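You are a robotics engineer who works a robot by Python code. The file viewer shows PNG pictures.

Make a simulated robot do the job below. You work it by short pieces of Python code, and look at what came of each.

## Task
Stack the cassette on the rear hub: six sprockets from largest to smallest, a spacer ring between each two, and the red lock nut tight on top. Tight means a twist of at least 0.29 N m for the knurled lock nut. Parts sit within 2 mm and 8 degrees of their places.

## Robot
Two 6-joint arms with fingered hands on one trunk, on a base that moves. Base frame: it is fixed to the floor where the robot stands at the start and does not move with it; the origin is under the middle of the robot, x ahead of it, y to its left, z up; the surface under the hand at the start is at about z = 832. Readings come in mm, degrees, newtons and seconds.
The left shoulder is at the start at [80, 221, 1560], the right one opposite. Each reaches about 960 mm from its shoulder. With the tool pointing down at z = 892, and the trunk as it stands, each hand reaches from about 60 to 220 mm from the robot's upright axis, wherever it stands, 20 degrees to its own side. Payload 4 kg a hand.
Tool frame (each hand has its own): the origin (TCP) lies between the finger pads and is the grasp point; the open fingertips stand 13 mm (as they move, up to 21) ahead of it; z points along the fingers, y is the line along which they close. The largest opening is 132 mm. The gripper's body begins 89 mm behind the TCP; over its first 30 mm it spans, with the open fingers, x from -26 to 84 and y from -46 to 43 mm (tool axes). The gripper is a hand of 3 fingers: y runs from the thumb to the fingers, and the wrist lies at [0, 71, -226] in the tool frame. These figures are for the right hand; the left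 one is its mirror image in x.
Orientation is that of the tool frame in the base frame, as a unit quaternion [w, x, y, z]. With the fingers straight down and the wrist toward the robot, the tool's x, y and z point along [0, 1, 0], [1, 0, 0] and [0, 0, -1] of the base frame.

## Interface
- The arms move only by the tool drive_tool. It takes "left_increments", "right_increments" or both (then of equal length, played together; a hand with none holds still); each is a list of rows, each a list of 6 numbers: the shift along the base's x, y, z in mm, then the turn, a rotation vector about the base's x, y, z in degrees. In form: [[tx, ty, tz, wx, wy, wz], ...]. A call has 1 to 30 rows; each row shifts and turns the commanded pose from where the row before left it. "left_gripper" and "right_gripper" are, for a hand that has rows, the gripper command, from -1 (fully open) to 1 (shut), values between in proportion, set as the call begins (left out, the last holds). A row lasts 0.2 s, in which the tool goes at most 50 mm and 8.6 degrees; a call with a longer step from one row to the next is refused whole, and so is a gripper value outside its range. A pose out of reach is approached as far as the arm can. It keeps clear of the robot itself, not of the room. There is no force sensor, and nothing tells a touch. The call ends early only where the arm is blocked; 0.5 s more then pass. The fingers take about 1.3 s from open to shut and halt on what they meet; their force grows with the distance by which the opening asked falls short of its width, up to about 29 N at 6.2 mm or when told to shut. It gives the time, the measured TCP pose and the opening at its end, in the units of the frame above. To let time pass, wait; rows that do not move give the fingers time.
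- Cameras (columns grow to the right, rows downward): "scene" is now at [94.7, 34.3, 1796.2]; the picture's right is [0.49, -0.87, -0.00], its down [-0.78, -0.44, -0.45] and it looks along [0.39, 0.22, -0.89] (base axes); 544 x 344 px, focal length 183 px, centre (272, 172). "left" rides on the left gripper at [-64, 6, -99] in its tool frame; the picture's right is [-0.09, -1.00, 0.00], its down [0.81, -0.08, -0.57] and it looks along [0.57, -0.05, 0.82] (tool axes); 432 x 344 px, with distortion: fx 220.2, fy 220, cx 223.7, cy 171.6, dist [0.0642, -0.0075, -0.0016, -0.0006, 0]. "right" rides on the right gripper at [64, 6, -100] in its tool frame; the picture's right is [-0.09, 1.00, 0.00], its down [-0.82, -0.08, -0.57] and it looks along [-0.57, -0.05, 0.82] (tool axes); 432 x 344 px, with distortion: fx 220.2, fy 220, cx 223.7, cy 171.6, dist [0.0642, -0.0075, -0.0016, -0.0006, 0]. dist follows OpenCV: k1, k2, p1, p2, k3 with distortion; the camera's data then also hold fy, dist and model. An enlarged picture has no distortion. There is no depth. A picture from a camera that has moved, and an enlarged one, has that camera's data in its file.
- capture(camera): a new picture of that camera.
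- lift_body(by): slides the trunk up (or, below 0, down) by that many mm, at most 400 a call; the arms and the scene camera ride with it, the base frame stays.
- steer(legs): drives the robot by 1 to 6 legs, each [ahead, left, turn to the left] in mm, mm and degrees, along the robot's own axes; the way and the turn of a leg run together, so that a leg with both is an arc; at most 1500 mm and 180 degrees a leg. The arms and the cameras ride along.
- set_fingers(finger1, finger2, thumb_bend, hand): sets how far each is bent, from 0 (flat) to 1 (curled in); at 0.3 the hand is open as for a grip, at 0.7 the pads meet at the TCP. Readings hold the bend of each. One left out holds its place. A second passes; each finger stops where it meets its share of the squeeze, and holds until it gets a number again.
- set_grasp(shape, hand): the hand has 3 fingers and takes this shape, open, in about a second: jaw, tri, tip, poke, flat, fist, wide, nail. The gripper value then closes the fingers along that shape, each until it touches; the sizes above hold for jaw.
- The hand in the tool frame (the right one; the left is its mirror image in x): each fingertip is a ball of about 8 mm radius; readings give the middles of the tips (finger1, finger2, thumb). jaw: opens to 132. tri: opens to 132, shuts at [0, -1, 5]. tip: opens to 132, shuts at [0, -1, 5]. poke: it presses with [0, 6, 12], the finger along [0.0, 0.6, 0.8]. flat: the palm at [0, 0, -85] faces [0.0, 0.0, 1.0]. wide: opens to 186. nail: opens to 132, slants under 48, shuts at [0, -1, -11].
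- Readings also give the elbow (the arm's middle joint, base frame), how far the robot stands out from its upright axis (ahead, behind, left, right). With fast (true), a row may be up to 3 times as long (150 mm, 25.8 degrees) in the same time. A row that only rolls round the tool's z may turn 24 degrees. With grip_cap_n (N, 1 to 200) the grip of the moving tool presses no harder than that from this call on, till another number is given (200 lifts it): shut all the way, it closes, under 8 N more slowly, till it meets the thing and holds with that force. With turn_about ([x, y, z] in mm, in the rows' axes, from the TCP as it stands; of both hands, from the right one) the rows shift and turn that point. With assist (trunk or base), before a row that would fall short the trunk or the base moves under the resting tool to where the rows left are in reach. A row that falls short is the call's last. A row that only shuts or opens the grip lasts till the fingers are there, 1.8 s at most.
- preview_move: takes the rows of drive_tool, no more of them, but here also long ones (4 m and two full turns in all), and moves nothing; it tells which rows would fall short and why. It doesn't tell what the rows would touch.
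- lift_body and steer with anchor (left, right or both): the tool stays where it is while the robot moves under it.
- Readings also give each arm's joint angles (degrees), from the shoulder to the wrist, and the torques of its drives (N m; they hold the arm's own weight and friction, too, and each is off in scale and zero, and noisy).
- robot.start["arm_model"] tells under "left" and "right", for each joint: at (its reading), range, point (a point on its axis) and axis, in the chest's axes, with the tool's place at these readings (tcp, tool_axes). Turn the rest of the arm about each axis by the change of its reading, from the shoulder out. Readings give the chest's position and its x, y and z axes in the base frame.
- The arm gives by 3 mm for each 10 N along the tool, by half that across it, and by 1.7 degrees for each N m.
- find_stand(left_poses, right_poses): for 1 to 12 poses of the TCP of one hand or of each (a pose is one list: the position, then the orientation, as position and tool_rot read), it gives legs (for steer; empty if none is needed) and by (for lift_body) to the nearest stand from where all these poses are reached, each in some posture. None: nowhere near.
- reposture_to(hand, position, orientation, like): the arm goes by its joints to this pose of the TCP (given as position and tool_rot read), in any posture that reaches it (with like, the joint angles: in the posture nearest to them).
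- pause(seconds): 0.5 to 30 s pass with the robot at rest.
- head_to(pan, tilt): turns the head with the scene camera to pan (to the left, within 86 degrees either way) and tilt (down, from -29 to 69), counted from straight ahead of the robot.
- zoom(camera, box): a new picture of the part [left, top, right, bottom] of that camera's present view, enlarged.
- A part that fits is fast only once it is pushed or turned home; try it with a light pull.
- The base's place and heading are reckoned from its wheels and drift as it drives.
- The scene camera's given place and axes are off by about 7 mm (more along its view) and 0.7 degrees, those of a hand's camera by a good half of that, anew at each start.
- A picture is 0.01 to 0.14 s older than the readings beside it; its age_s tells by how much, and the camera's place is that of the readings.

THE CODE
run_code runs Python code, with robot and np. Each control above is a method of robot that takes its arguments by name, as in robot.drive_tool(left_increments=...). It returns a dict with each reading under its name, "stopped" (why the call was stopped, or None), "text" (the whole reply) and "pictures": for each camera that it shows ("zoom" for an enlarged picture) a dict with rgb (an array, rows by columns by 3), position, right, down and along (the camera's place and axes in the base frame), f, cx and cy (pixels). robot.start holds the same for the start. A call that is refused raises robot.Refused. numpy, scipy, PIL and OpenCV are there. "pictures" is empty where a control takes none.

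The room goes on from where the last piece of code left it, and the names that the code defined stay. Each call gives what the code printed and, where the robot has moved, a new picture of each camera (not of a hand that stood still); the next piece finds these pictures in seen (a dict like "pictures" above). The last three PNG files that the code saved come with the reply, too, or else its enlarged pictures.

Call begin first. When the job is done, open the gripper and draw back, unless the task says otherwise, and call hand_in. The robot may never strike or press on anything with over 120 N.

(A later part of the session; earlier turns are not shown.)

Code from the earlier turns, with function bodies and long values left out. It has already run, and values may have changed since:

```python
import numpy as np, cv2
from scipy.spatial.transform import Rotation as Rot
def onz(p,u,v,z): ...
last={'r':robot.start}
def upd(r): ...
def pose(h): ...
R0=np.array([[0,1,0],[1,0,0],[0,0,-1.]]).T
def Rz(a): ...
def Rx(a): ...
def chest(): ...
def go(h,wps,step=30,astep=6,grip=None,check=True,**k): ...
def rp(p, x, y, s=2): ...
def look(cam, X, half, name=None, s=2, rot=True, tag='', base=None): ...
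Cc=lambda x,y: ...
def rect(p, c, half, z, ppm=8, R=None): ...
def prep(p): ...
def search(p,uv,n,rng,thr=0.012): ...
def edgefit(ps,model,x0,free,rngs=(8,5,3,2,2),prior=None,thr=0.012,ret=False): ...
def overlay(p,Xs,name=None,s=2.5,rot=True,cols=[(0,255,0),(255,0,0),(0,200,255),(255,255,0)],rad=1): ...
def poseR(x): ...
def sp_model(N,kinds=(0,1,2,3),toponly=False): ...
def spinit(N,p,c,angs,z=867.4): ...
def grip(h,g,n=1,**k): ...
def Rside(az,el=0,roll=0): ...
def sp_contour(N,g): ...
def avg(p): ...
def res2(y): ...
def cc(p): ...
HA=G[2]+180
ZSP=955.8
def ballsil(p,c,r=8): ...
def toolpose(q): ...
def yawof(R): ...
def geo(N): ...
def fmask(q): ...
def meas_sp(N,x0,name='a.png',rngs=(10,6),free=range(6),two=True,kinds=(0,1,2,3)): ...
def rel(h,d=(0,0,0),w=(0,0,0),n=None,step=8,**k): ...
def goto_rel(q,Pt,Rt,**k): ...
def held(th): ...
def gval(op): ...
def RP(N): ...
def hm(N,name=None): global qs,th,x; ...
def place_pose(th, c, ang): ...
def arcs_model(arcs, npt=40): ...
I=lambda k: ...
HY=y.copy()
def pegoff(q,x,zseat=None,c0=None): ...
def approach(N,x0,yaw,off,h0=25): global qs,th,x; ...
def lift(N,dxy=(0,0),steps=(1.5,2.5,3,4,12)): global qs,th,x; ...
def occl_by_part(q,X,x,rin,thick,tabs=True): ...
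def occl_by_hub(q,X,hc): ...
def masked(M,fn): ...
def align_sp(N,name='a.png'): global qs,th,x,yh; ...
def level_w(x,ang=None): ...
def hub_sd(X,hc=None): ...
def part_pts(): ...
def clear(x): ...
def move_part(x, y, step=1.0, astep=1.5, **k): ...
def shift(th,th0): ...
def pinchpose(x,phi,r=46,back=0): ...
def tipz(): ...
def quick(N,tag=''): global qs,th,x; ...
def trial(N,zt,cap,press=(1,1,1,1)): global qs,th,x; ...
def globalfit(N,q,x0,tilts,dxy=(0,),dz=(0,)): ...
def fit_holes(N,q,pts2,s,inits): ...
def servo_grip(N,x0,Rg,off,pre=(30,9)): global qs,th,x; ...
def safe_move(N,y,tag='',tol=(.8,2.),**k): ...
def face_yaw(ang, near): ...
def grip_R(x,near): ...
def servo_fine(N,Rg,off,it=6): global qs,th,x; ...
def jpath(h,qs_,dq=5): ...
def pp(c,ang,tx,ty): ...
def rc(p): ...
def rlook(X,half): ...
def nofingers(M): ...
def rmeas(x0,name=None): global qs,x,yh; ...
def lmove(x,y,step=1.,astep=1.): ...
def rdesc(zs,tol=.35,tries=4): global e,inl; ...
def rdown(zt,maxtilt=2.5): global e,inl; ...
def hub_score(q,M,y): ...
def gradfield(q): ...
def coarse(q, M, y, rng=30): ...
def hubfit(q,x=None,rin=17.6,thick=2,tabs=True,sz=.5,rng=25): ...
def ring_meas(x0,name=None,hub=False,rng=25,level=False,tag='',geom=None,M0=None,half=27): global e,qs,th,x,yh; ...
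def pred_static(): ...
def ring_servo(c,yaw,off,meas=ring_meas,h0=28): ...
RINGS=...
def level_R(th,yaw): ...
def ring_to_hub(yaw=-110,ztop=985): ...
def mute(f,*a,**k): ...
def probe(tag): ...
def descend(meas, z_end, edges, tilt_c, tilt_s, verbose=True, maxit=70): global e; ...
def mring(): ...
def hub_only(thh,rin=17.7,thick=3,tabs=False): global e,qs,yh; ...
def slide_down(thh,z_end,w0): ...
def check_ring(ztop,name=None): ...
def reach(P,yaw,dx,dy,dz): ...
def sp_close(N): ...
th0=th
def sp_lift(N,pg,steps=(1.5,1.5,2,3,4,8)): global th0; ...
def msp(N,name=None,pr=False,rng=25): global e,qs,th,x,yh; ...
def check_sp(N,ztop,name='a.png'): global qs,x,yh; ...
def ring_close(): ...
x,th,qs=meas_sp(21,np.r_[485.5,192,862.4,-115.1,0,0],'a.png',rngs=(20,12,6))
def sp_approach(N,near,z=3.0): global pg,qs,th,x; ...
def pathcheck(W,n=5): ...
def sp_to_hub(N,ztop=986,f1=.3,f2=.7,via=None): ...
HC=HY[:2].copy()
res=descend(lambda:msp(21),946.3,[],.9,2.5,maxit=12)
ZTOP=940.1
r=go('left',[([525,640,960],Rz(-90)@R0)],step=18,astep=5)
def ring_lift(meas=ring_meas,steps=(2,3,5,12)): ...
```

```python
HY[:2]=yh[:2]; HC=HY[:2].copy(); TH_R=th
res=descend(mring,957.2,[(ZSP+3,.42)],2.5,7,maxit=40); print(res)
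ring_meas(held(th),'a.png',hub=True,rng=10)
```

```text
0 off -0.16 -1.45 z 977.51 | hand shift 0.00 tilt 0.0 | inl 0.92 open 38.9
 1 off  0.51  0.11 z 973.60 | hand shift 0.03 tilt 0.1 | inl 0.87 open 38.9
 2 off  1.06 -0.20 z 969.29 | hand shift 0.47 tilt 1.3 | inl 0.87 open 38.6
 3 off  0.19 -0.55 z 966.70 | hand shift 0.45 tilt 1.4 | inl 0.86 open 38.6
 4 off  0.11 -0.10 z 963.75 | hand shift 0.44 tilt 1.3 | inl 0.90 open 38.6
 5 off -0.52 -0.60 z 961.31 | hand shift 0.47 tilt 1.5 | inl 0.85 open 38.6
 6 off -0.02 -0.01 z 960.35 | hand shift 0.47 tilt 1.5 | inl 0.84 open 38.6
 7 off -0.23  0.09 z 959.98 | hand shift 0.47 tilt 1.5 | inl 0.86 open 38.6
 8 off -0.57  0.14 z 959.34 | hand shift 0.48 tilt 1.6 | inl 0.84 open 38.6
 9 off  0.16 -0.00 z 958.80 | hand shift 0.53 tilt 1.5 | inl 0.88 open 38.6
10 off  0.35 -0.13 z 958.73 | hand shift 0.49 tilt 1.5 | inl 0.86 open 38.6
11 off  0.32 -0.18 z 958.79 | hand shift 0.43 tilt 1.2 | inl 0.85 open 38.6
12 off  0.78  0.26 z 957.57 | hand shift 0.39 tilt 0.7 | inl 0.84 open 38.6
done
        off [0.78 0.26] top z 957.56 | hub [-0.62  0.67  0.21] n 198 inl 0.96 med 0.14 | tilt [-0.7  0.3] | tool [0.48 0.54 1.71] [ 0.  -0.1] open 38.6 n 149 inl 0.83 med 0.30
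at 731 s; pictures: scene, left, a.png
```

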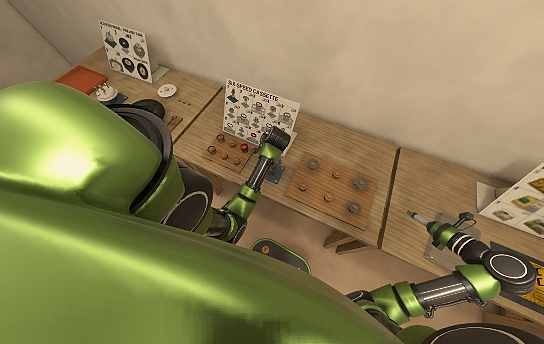

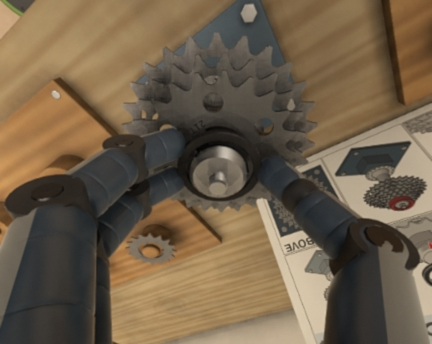

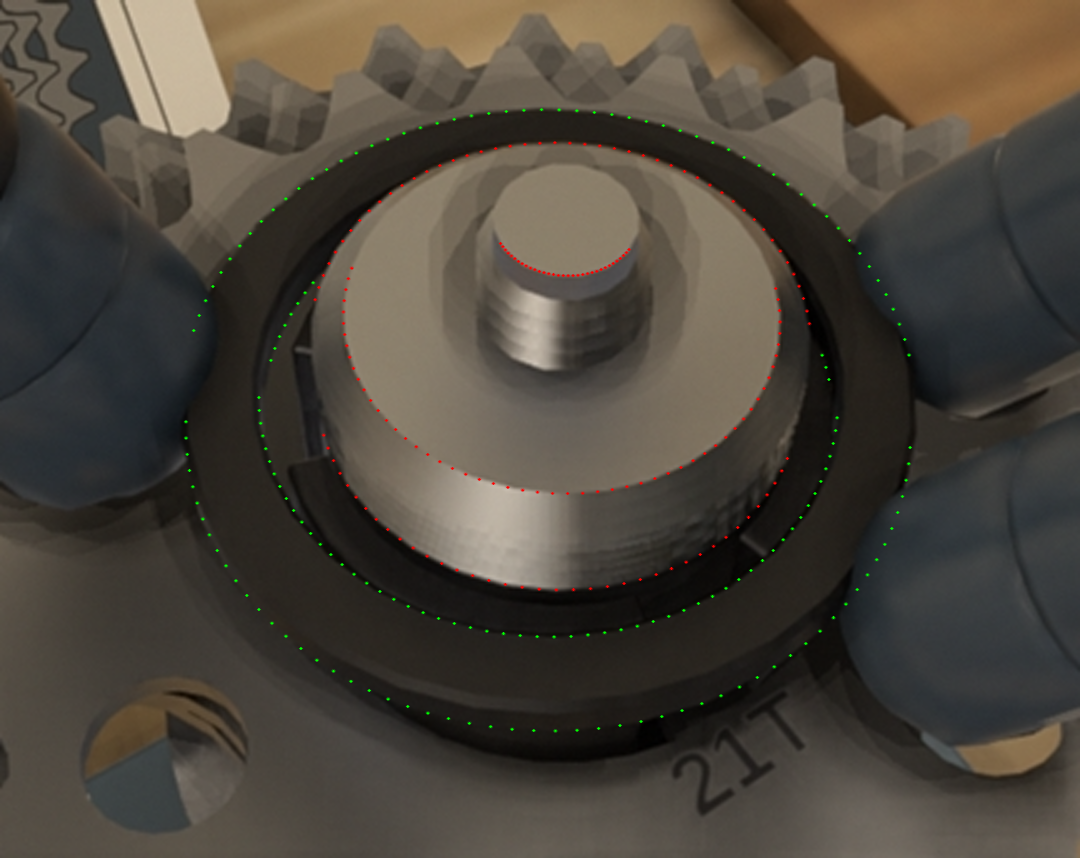

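```python
TH_R=th
ok=slide_down(TH_R,ZTOP+12.9,36.5); print(ok)
if ok:
    grip('left',gval(52),1); upd(robot.pause(seconds=.6))
    rel('left',[0,0,22],step=5)
    check_ring(ZTOP+3,'a.png')
```

```text
off  0.78  0.27 z 957.58 inl 0.97 open 38.6
   off -0.01  0.24 z 954.43 inl 0.93 open 38.6
   off -0.30  0.15 z 953.12 inl 0.94 open 38.6
True
0.21212121212121215 open 54.0 [[-12.2, 33.8, 5.8], [11.7, 34.3, 5.0], [0.1, -37.0, 3.5]] [0.55, 0.54, 0.53]
ring at assumed top 943.1: offset [ 0.41 -0.33] n 73 inl 0.63 med 0.44 | hub [-0.22  1.16  0.16] n 198 inl 0.96 med 0.11
at 737 s; pictures: scene, left, a.png
```

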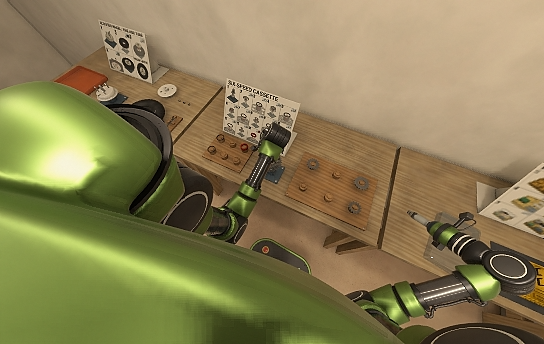

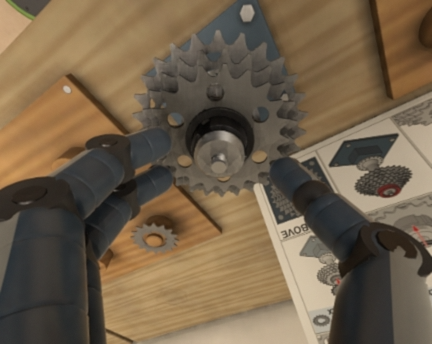

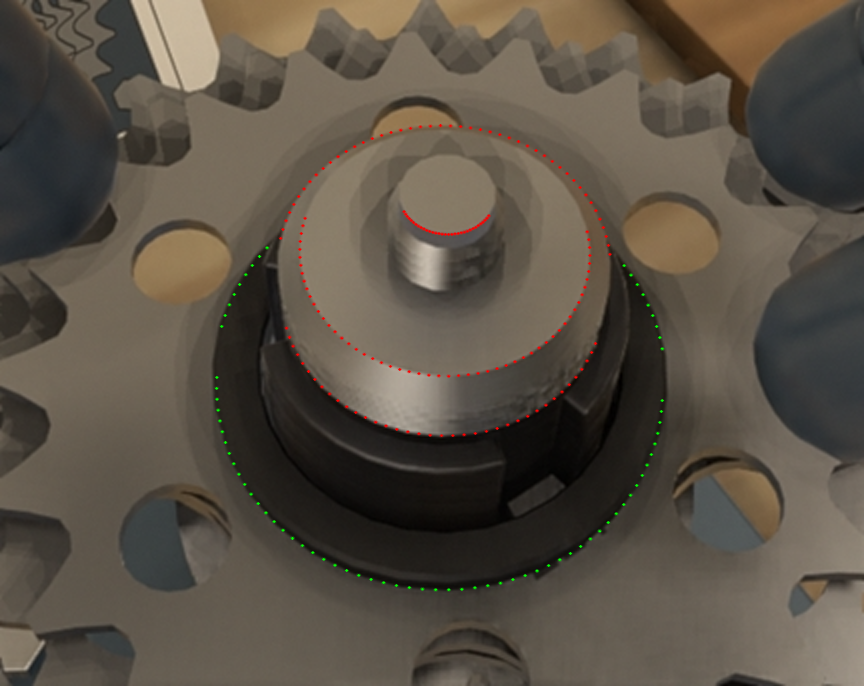

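```python
rel('left',[0,0,32],step=10)
cp0,cR0=chest(); q_now=np.array(last['r']['left_joint angles']); print(cp0,last['r']['robot x, y, heading'])
by0=last['r']['robot x, y, heading'][1]
for by in (-40,-100,-160,-220):
  for dz in (0,-50):
    s='y %d dz %d '%(by,dz)
    for P,yw in [([638,-63,865],-45),([638,-63,930],-45),([638,-63,865],-75),([638,-63,930],-75),([638,-63,1000],-100)]:
        err,q=reach(P,yw,0,by-by0,dz); s+=' %d@%d: %.0f J4 %.0f J6 %.0f |'%(P[2],yw,err,q[3],q[5])
    print(s)
p=robot.capture(camera='scene')['pictures']['scene']
```

```text
[  11.8  117.  1469. ] [7.0, 116.1, -0.3]
y -40 dz 0  865@-45: 32 J4 12 J6 -98 | 930@-45: 12 J4 12 J6 -107 | 865@-75: 21 J4 12 J6 -91 | 930@-75: 0 J4 12 J6 -99 | 1000@-100: 0 J4 56 J6 -109 |
y -40 dz -50  865@-45: 16 J4 12 J6 -104 | 930@-45: 1 J4 16 J6 -115 | 865@-75: 5 J4 12 J6 -97 | 930@-75: 0 J4 39 J6 -115 | 1000@-100: 0 J4 62 J6 -115 |
y -100 dz 0  865@-45: 18 J4 12 J6 -99 | 930@-45: 0 J4 23 J6 -113 | 865@-75: 5 J4 12 J6 -91 | 930@-75: 0 J4 41 J6 -110 | 1000@-100: 0 J4 66 J6 -109 |
y -100 dz -50  865@-45: 2 J4 12 J6 -106 | 930@-45: 15 J4 14 J6 -115 | 865@-75: 0 J4 37 J6 -107 | 930@-75: 11 J4 49 J6 -115 | 1000@-100: 0 J4 72 J6 -115 |
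y -160 dz 0  865@-45: 7 J4 12 J6 -99 | 930@-45: 9 J4 30 J6 -115 | 865@-75: 0 J4 32 J6 -98 | 930@-75: 0 J4 52 J6 -111 | 1000@-100: 0 J4 73 J6 -108 |
y -160 dz -50  865@-45: 1 J4 34 J6 -115 | 930@-45: 27 J4 13 J6 -115 | 865@-75: 0 J4 48 J6 -108 | 930@-75: 11 J4 60 J6 -115 | 1000@-100: 0 J4 78 J6 -113 |
y -220 dz 0  865@-45: 0 J4 19 J6 -102 | 930@-45: 15 J4 35 J6 -115 | 865@-75: 0 J4 42 J6 -99 | 930@-75: 0 J4 58 J6 -109 | 1000@-100: 0 J4 78 J6 -105 |
y -220 dz -50  865@-45: 6 J4 39 J6 -115 | 930@-45: 35 J4 14 J6 -115 | 865@-75: 0 J4 55 J6 -107 | 930@-75: 4 J4 66 J6 -115 | 1000@-100: 0 J4 83 J6 -111 |
at 738 s; pictures: scene, left
```

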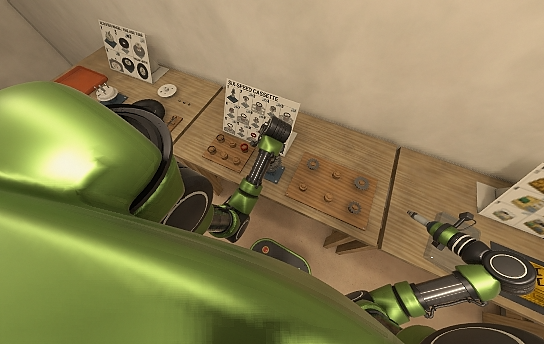

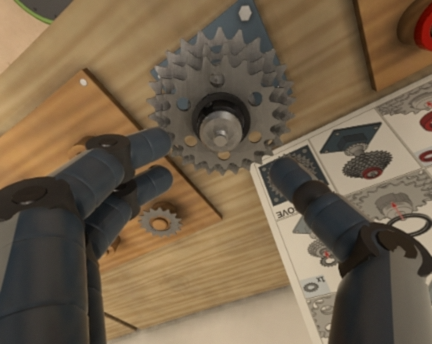

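```python
grip('left',gval(90),1,grip_cap_n=10)
r=upd(robot.steer(legs=[[-6,-286,0.3]])); print(r['robot x, y, heading'],r['stopped'],r['left_position'],r['right_position'],r['chest position'])
r=upd(robot.lift_body(by=-15)); print(r['chest position'])
W=[([590,-20,960],Rz(-100)@R0),([638,-63,905],Rz(-75)@R0@Rx(-.5))]
assert pathcheck(W)<1
r=go('left',W,step=16,astep=5); assert r is not None
q=fmask(cc(look('left',[638,-63,862.4],48,'a.png')))
print(geo(18),geo(21),geo(24))
```

```text
-0.36363636363636354 open 89.0 [[-11.9, 52.1, 4.7], [12.1, 53.2, 5.7], [-0.4, -53.1, 4.6]] [0.43, 0.43, 0.43]
[1.3, -165.5, -0.1] None [488.4, 100.8, 1009.0] [467.1, -541.5, 1057.1] [4.7, -169.9, 1468.4]
[4.5, -167.3, 1457.7]
path worst 0.0 max joints [ 17.  39.   0. 112.  42. 108. 126.] end [ -17.   39.    0.   48.  -34. -107.  -62.]
[17.63       15.1        10.35       33.51023293  8.18785269  0.         -3.50215379 -3.03335891 -0.55589861  2.96936445  0.1415064   0.28805141  0.42536451] [17.63       15.1        10.35       30.54        5.18        0.         -3.50215379 -3.03335891 -0.55589861  2.96936445  0.1415064   0.28805141  0.42536451] [17.63       15.1        10.35       33.51023293  8.18785269  0.         -3.50215379 -3.03335891 -0.55589861  2.96936445  0.1415064   0.28805141  0.42536451]
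at 747 s; pictures: scene, right, left, a.png
```

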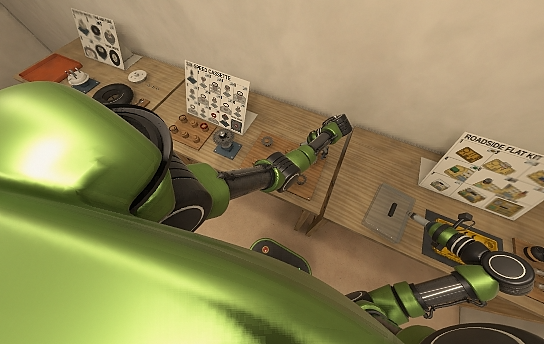

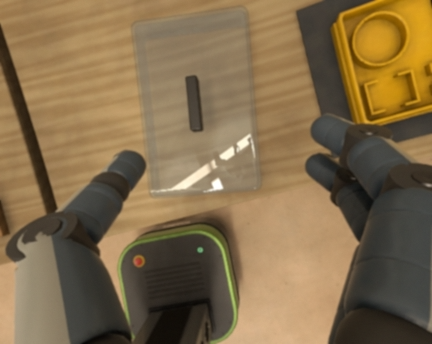

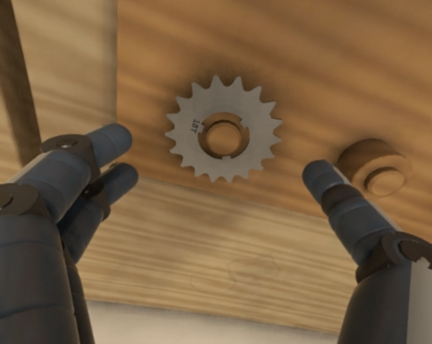

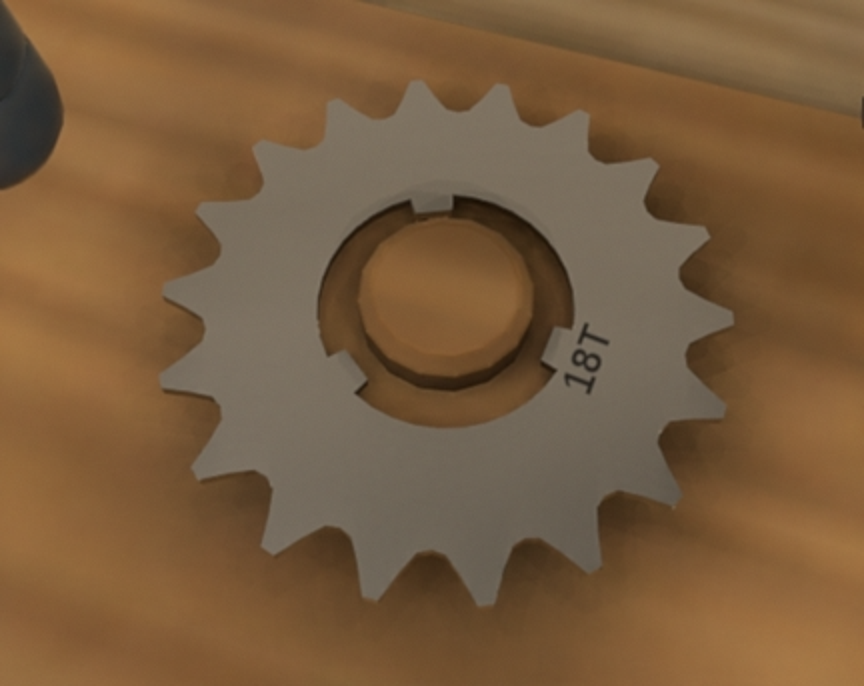

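```python
c=onz(q,*rp(q,446,312,2),862.4); print(c)
xi,info=spinit(18,q,c,np.arange(-120,-60,5),z=862.4); print(xi[:6].round(2),info)
x,th,qs=meas_sp(18,xi,'a.png',rngs=(8,5))
```

```text
[638.70384944 -62.96463965 862.4       ]
[639.97 -62.43 862.4  -92.56   0.     0.  ] n 357 inl 1.00 med 0.11
sp 18 [639.95 -62.42 862.44 -92.57  -0.03  -0.17] n 490 inl 0.90 med 0.18 | in tool [ 0.83 -1.75 41.79] normal [ 0.002 -0.008  1.   ] yaw -75.0
at 747 s; pictures: a.png
```

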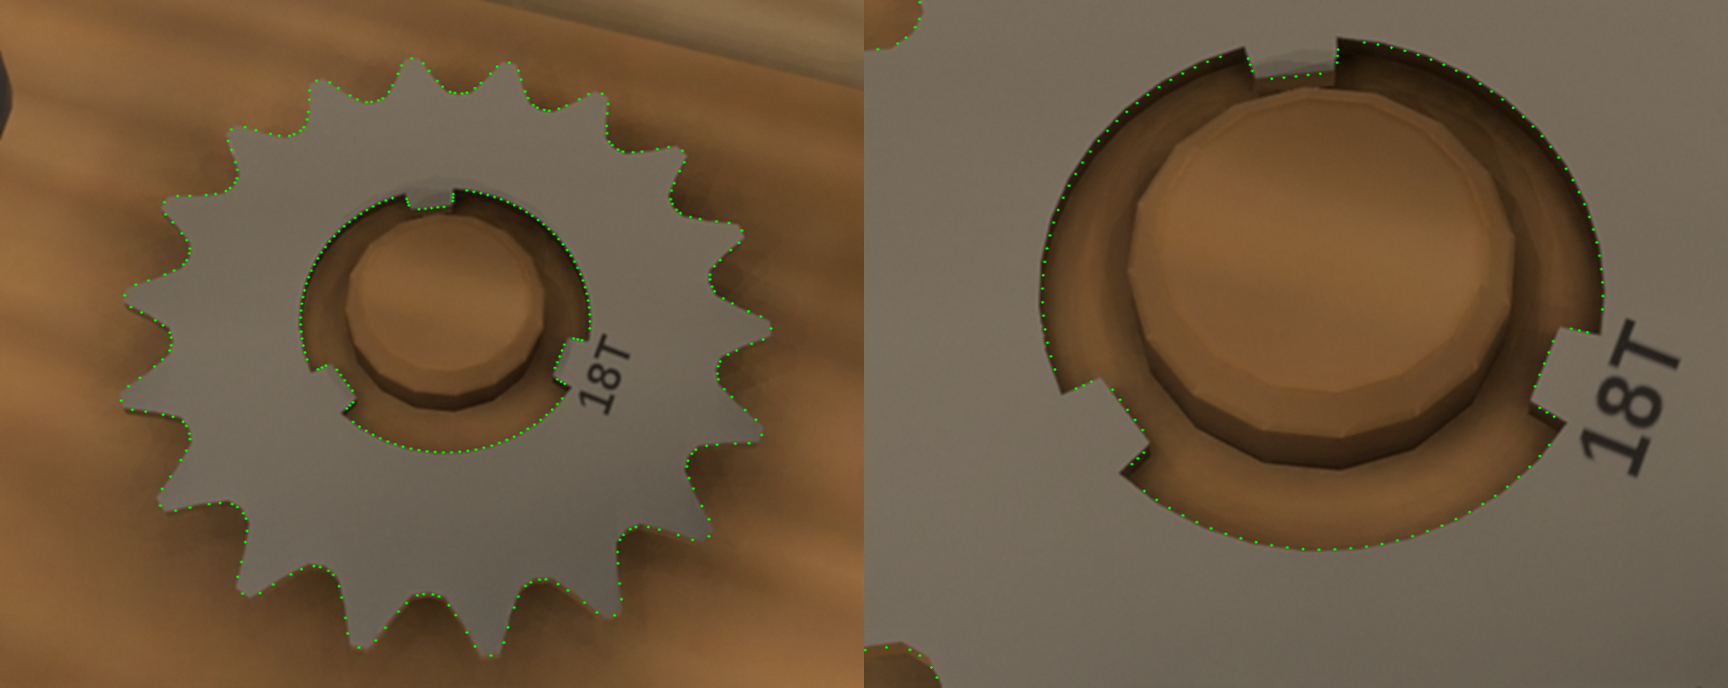

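```python
ok=sp_approach(18,-77); print(ok)
if ok:
    inl=sp_close(18); hm(18,'a.png')
```

```text
yaw -77.6
 move [ -0.05   1.98 -24.81] [-0.02 -0.14 -2.61]
sp 18 [640.3  -62.25 862.55 -92.61  -0.01  -0.04] n 357 inl 0.99 med 0.11 | in tool [ 1.77  1.05 16.68] normal [-0.004 -0.009  1.   ] yaw -77.5
yaw -77.6
servo      z 861.9 | finger side 2.55 thumb side 1.93 roll -0.1 | xy [0.91 0.57] open 89.6 inl 1.00
servo      z 862.1 | finger side 3.66 thumb side 2.93 roll 0.3 | xy [-0.54  0.22] open 89.6 inl 0.99
servo      z 862.1 | finger side 4.08 thumb side 3.31 roll 0.4 | xy [-0.26  0.58] open 89.6 inl 0.99
servo      z 862.7 | finger side 2.92 thumb side 2.42 roll -0.0 | xy [0.44 1.57] open 89.6 inl 1.00
servo      z 862.7 | finger side 3.12 thumb side 2.67 roll -0.0 | xy [ 0.3  -0.09] open 89.6 inl 0.99
sp 18 [640.42 -62.16 862.79 -92.6    0.1   -0.14] n 493 inl 0.90 med 0.22 | in tool [ 0.21 -0.11  2.82] normal [-0.    -0.006  1.   ] yaw -77.6
   peg [640.4  -62.15 862.79] n 39 inl 0.82 med 0.29 part-peg [ 0.01 -0.01]
True
-0.1687331081200627 open 76.1 [[-11.6, 46.6, 5.8], [12.4, 46.3, 5.0], [0.2, -46.7, 4.4]] [0.47, 0.47, 0.47]
pre        z 862.7 | finger side 2.95 thumb side 2.53 roll 0.0 | xy [0.46 0.61] open 76.7 inl 1.00
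0.013085073698119065 open 68.7 [[-11.8, 43.5, 5.5], [11.4, 43.3, 5.6], [0.3, -42.8, 4.1]] [0.49, 0.49, 0.49]
closed     z 863.2 | finger side 1.90 thumb side 2.27 roll -0.8 | xy [-0.08  0.22] open 68.7 inl 0.99
sp 18 [639.94 -62.57 863.34 -93.53  -0.67   0.49] n 469 inl 0.88 med 0.21 | in tool [-0.16  0.24  1.96] normal [-0.014  0.005  1.   ] yaw -77.5
   open 68.7 [[-11.8, 43.5, 5.5], [11.4, 43.3, 5.6], [0.3, -42.8, 4.1]]
at 757 s; pictures: scene, left, a.png
```

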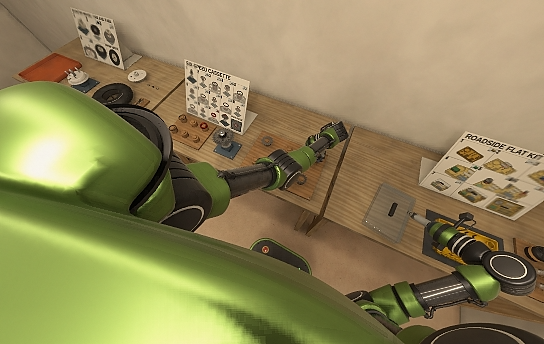

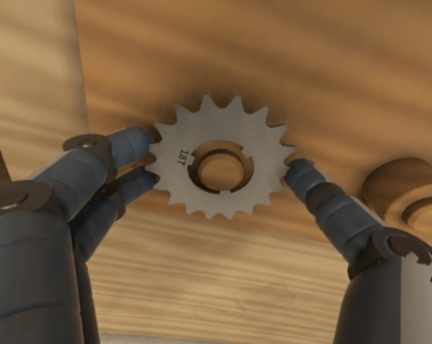

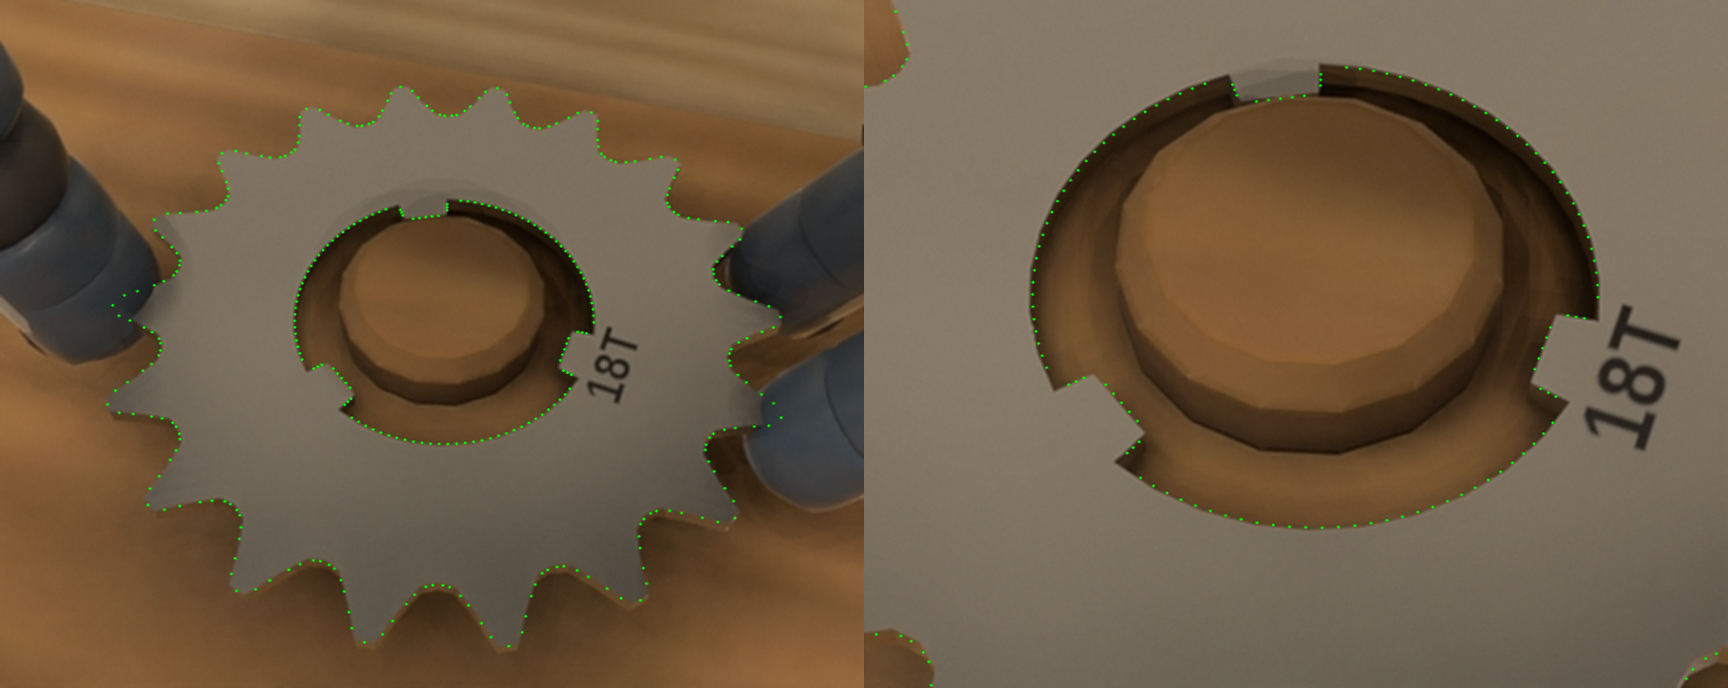

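```python
grip('left',gval(2*RP(18)+11),2); upd(robot.pause(seconds=.5))
x,th,qs=meas_sp(18,x,None,rngs=(8,5),two=False)
Rg=grip_R(x,-77); ok=servo_fine(18,Rg,[.3,.5,3.35],10); print(ok)
```

```text
-0.2747937141806689 open 83.8 [[-12.0, 49.6, 4.4], [11.7, 50.6, 5.1], [0.4, -51.0, 4.2]] [0.45, 0.45, 0.45]
sp 18 [640.22 -62.43 862.66 -93.06   0.07  -0.11] n 357 inl 0.99 med 0.12 | in tool [0.14 0.16 2.74] normal [-0.    -0.006  1.   ] yaw -77.5
yaw -78.1
servo      z 863.1 | finger side 3.18 thumb side 2.27 roll -0.1 | xy [0.74 0.65] open 83.8 inl 1.00
servo      z 862.3 | finger side 4.22 thumb side 3.25 roll -0.1 | xy [-0.26 -0.29] open 83.8 inl 0.99
True
at 760 s; pictures: scene, left, 2227_zoom.png, 2230_zoom.png, 2233_zoom.png
```

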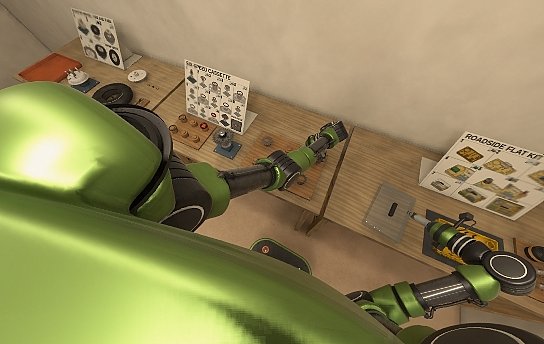

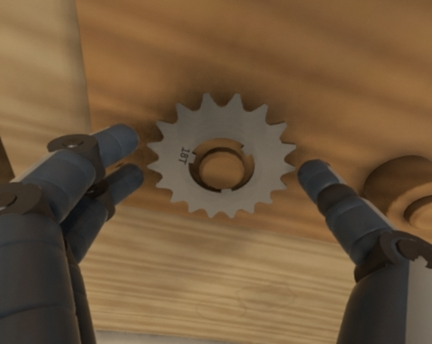

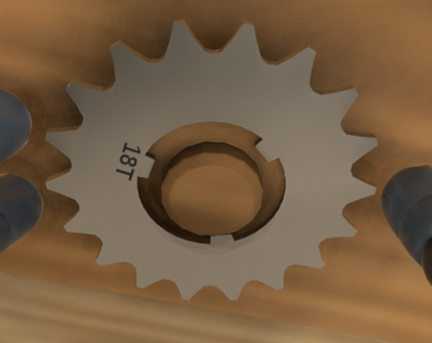

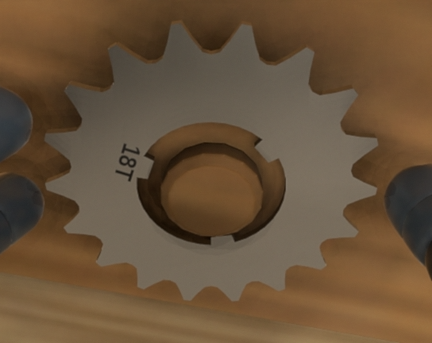

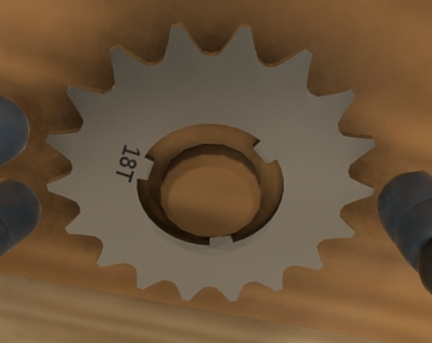

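```python
def zsides(N):
    nn=-th[1][:,2]; return th[0][2]-nn[1]*RP(N),th[0][2]+nn[1]*RP(N)
def trim(N,Rg,off,lo,hi,it=10):
    global th
    off=np.array(off,float)
    for k in range(it):
        zf,zt=zsides(N)
        if lo<zt<hi and .5<zf-zt<1.3 and np.abs(th[0][:2]-off[:2]).max()<.8: return True
        P,R=toolpose(qs[0]); w=Rot.from_matrix(Rg@R.T).as_rotvec(degrees=True)
        rel('left',(x[:3]-Rg@off-P)*.5,w*.5,step=2)
        P1,R1=pose('left'); th=(R1.T@(x[:3]-P1),R1.T@poseR(x)); assert quick(N,'trim')>.85
    return False
ok=trim(18,Rg,[.3,.5,3.35],2.7,3.1); print(ok)
if ok: inl=sp_close(18); hm(18,'a.png')
```

```text
trim       z 862.3 | finger side 3.98 thumb side 3.63 roll 0.1 | xy [0.41 0.32] open 83.8 inl 0.99
trim       z 862.2 | finger side 3.94 thumb side 3.68 roll 0.1 | xy [0.48 0.32] open 83.8 inl 0.99
trim       z 863.0 | finger side 3.24 thumb side 2.52 roll 0.0 | xy [0.16 1.1 ] open 83.8 inl 1.00
trim       z 863.0 | finger side 3.42 thumb side 2.68 roll -0.0 | xy [-0.18  0.03] open 83.8 inl 0.99
trim       z 862.8 | finger side 3.43 thumb side 2.71 roll 0.0 | xy [0.34 0.26] open 83.8 inl 1.00
True
-0.1687331081200627 open 76.5 [[-11.6, 47.3, 5.2], [12.1, 44.9, 5.0], [0.6, -46.7, 3.7]] [0.47, 0.47, 0.47]
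pre        z 862.8 | finger side 3.45 thumb side 2.75 roll 0.1 | xy [0.35 0.47] open 76.8 inl 1.00
0.013085073698119065 open 69.0 [[-12.0, 44.3, 5.5], [12.3, 42.6, 4.9], [-0.1, -42.9, 4.7]] [0.48, 0.49, 0.49]
closed     z 862.9 | finger side 3.54 thumb side 2.34 roll 0.1 | xy [-0.3   0.76] open 69.1 inl 0.97
sp 18 [639.39 -63.7  863.02 -94.06   0.43   0.03] n 462 inl 0.87 med 0.22 | in tool [-0.4   0.76  2.81] normal [ 0.002 -0.017  1.   ] yaw -78.0
   open 69.1 [[-12.0, 44.3, 5.5], [12.3, 42.6, 4.9], [-0.1, -42.9, 4.7]]
at 765 s; pictures: scene, left, a.png
```

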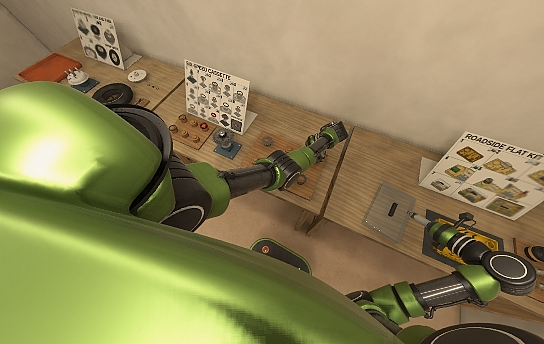

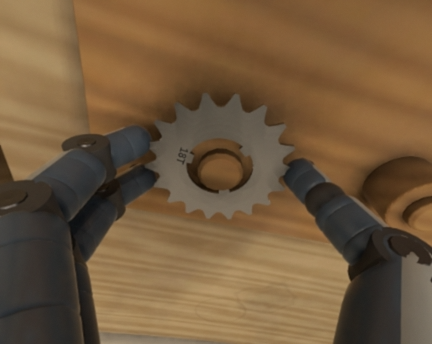

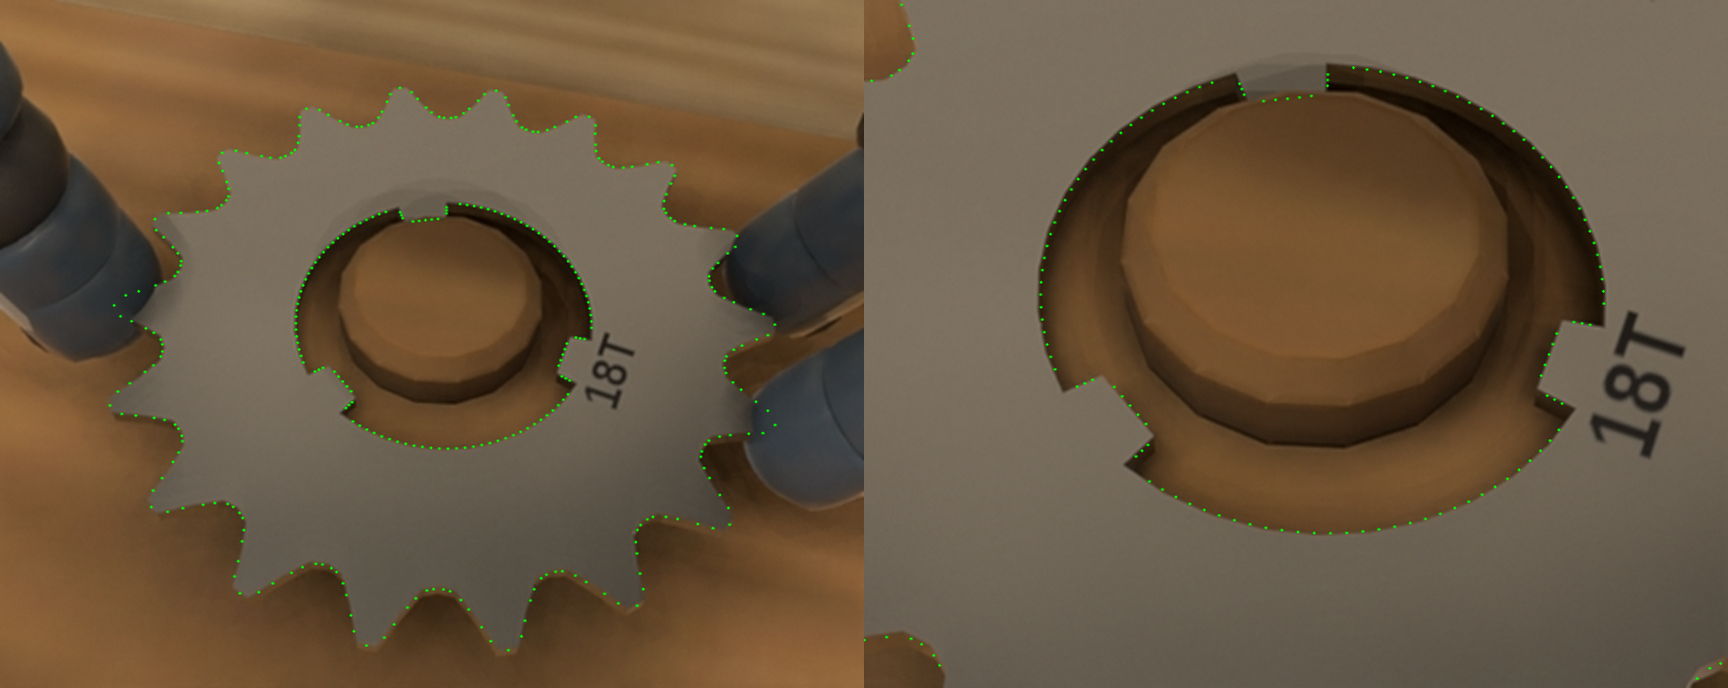

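```python
pg=pegoff(qs[1],x,862.6,x[:2])
print(sp_lift(18,pg,(1.5,1.5)))
for k in range(3):
    upd(robot.drive_tool(left_increments=[[0,0,0,0,0,0]]*15)); quick(18,'hold')
print(np.round(shift(th,th0),2),(x[3]-yawof(pose('left')[1])).round(1))
```

```text
peg [640.43 -62.88 862.6 ] n 40 inl 0.68 med 0.38 part-peg [-1.04 -0.82]
lift       z 862.4 | finger side 3.62 thumb side 2.36 roll 0.0 | xy [-0.31  0.73] open 69.1 inl 0.99
lift       z 865.0 | finger side 3.60 thumb side 2.36 roll 0.0 | xy [-0.29  0.72] open 69.1 inl 0.99
True
hold       z 865.0 | finger side 3.60 thumb side 2.36 roll 0.0 | xy [-0.28  0.71] open 69.1 inl 1.00
hold       z 864.9 | finger side 3.60 thumb side 2.36 roll 0.0 | xy [-0.28  0.71] open 69.1 inl 0.99
hold       z 865.0 | finger side 3.60 thumb side 2.37 roll 0.0 | xy [-0.29  0.71] open 69.1 inl 0.99
[0.22 0.07] -16.0
at 776 s; pictures: scene, left, 2271_zoom.png, 2274_zoom.png, 2277_zoom.png
```

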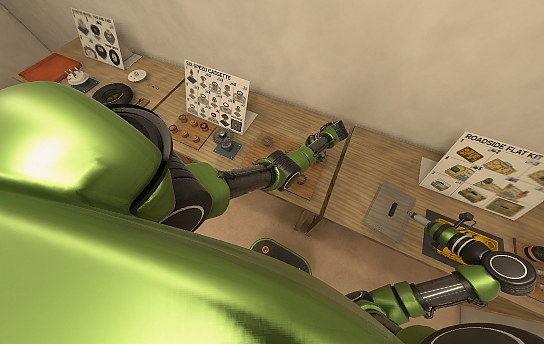

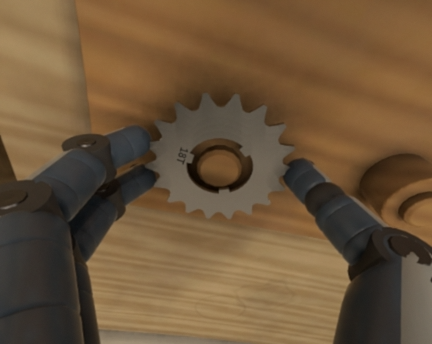

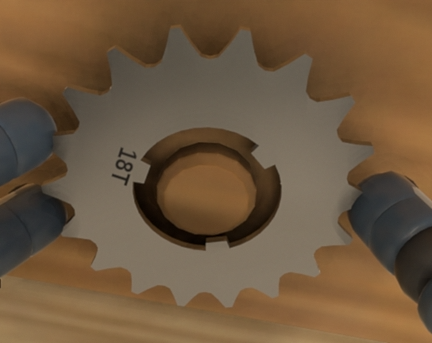

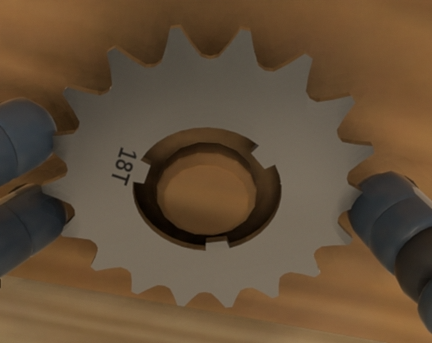

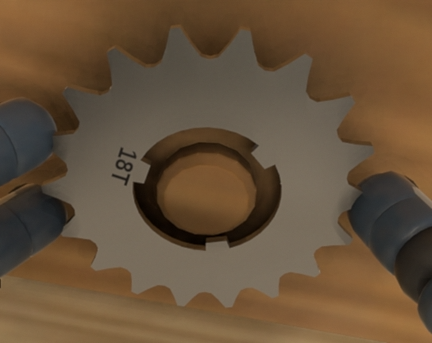

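```python
assert sp_lift(18,pg,(2,3,4,8))
p0,R_=pose('left')
W=[(np.r_[p0[:2],905],Rz(-8)@R_),([570,-125,925],Rz(-42)@R_)]
assert pathcheck(W)<1
r=go('left',W,step=10,astep=3); assert r is not None
inl=quick(18,'moved'); sh=shift(th,th0); print(np.round(sh,2)); assert inl>.8 and sh[0]<.8
r=upd(robot.steer(legs=[[4,60,0]])); print(r['robot x, y, heading'],r['stopped']); inl=quick(18,'steer'); sh=shift(th,th0); print(np.round(sh,2)); assert inl>.8 and sh[0]<.8
r=upd(robot.steer(legs=[[0,275,0]])); print(r['robot x, y, heading'],r['stopped'],r['left_position']); inl=quick(18,'steer'); print(np.round(shift(th,th0),2))
```

```text
lift       z 867.8 | finger side 3.63 thumb side 2.36 roll 0.0 | xy [-0.3   0.73] open 69.1 inl 0.99
lift       z 870.6 | finger side 3.66 thumb side 2.38 roll -0.0 | xy [-0.3   0.73] open 69.1 inl 0.99
lift       z 875.9 | finger side 3.68 thumb side 2.39 roll -0.0 | xy [-0.29  0.73] open 69.1 inl 0.99
lift       z 882.9 | finger side 3.72 thumb side 2.43 roll 0.0 | xy [-0.26  0.72] open 69.1 inl 0.98
path worst 0.0 max joints [ 27.  38.   0.  80.  40. 103.  99.] end [-27.  21.   0.  80. -40. -97. -99.]
moved      z 924.2 | finger side 3.76 thumb side 2.45 roll 0.0 | xy [-0.33  0.72] open 69.0 inl 0.93
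[0.13 0.07]
[9.7, -111.1, -0.2] None
steer      z 923.3 | finger side 4.02 thumb side 2.46 roll 0.1 | xy [-0.84  0.8 ] open 68.8 inl 0.95
[0.61 0.27]
[4.2, 165.4, -0.7] None [574.8, 206.0, 926.0]
steer      z 923.1 | finger side 3.93 thumb side 2.44 roll 0.0 | xy [-0.92  0.83] open 68.8 inl 0.94
[0.68 0.2 ]
at 788 s; pictures: scene, right, left, 2294_zoom.png, 2297_zoom.png, 2300_zoom.png
```

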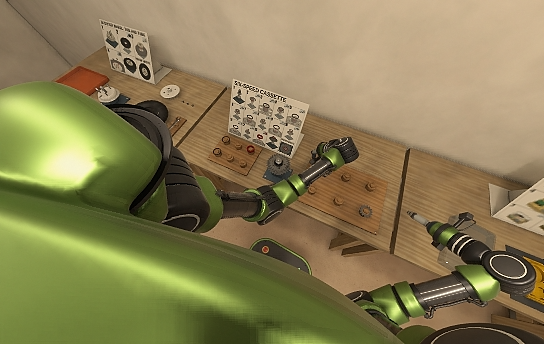

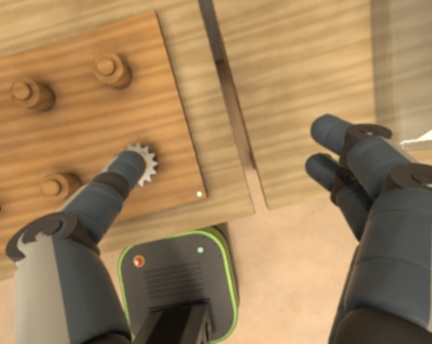

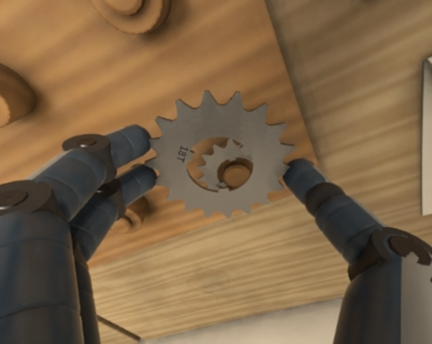

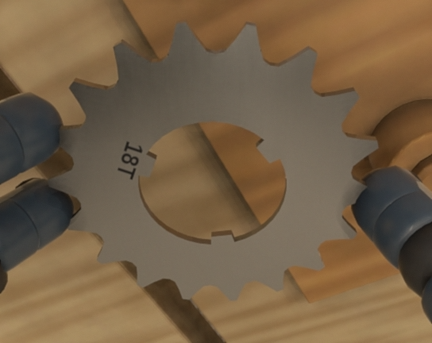

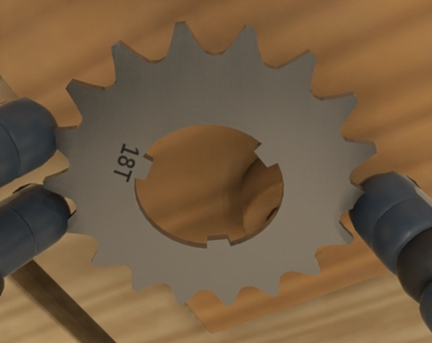

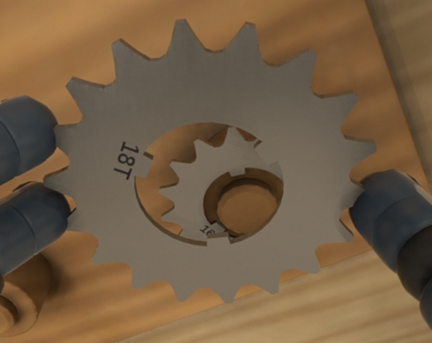

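```python
print('rel angle',(x[3]-yawof(pose('left')[1])).round(1)); th0=th
inl=sp_to_hub(18,ztop=984,f1=.1,f2=.6); print(np.round(shift(th,th0),2),x[:6].round(2))
q=cc(look('left',HY[:3],40,'a.png'))
```

```text
rel angle -16.9
path worst 0.0 max joints [ 27.  21.   0. 122.  40.  97. 159.] end [  -3.   -1.    0.  121.  -15.  -84. -159.]
at hub     z 984.9 | finger side 3.89 thumb side 2.63 roll 0.2 | xy [-0.97  0.76] open 68.8 inl 0.82
[0.11 0.24] [ 494.74  385.39  984.88 -176.55   -0.23    0.19]
at 794 s; pictures: scene, left, a.png
```

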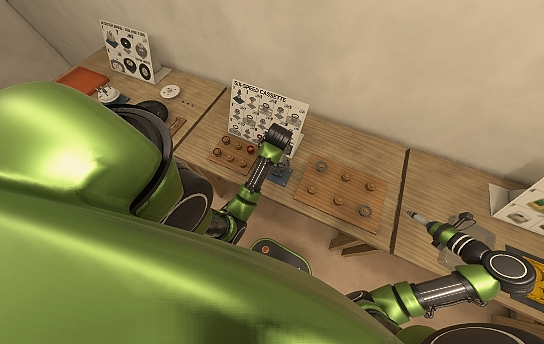

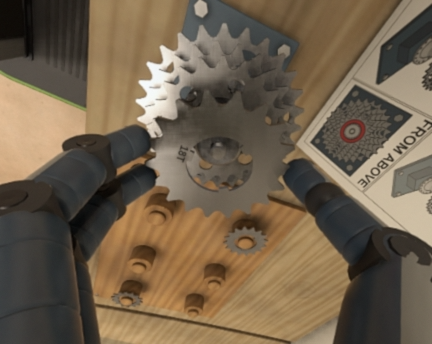

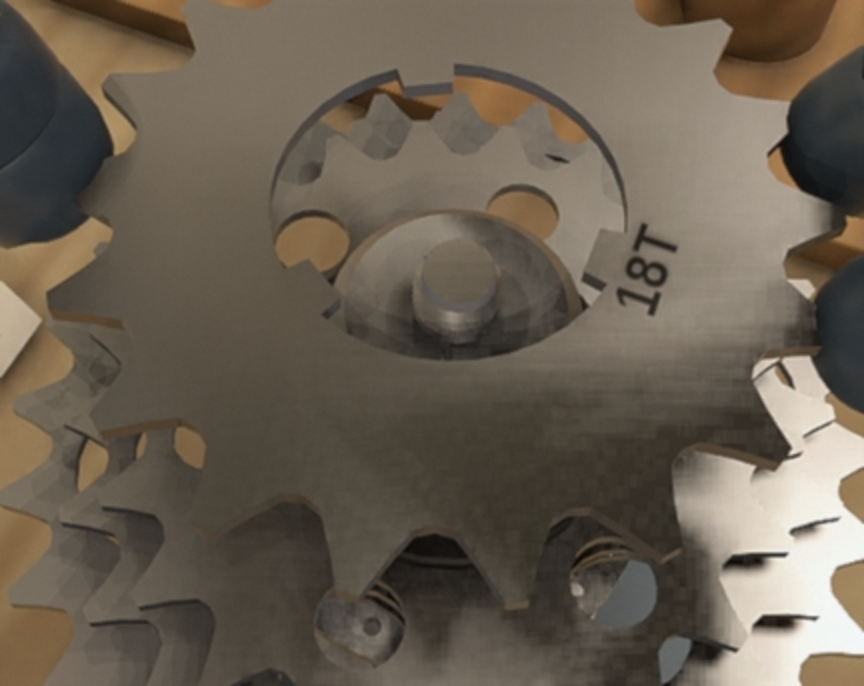

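```python
print(safe_move(18,np.r_[HY[:2],975.5,HA,0,0],'down',step=3)); print(msp(18,'a.png',rng=35))
```

```text
down       z 974.4 | finger side 3.90 thumb side 2.63 roll -0.1 | xy [-0.89  0.8 ] open 68.8 inl 0.89
True
off [-0.67  0.28] top z 975.18 ang -0.05 tilt [0.03 0.01] | tool [-1.16  0.84  2.91] open 68.8 | n 445 inl 0.73 med 0.39 | hub [-0.35 -1.51 -0.38] n 150 inl 0.97 med 0.13
0.73
at 795 s; pictures: scene, left, a.png
```

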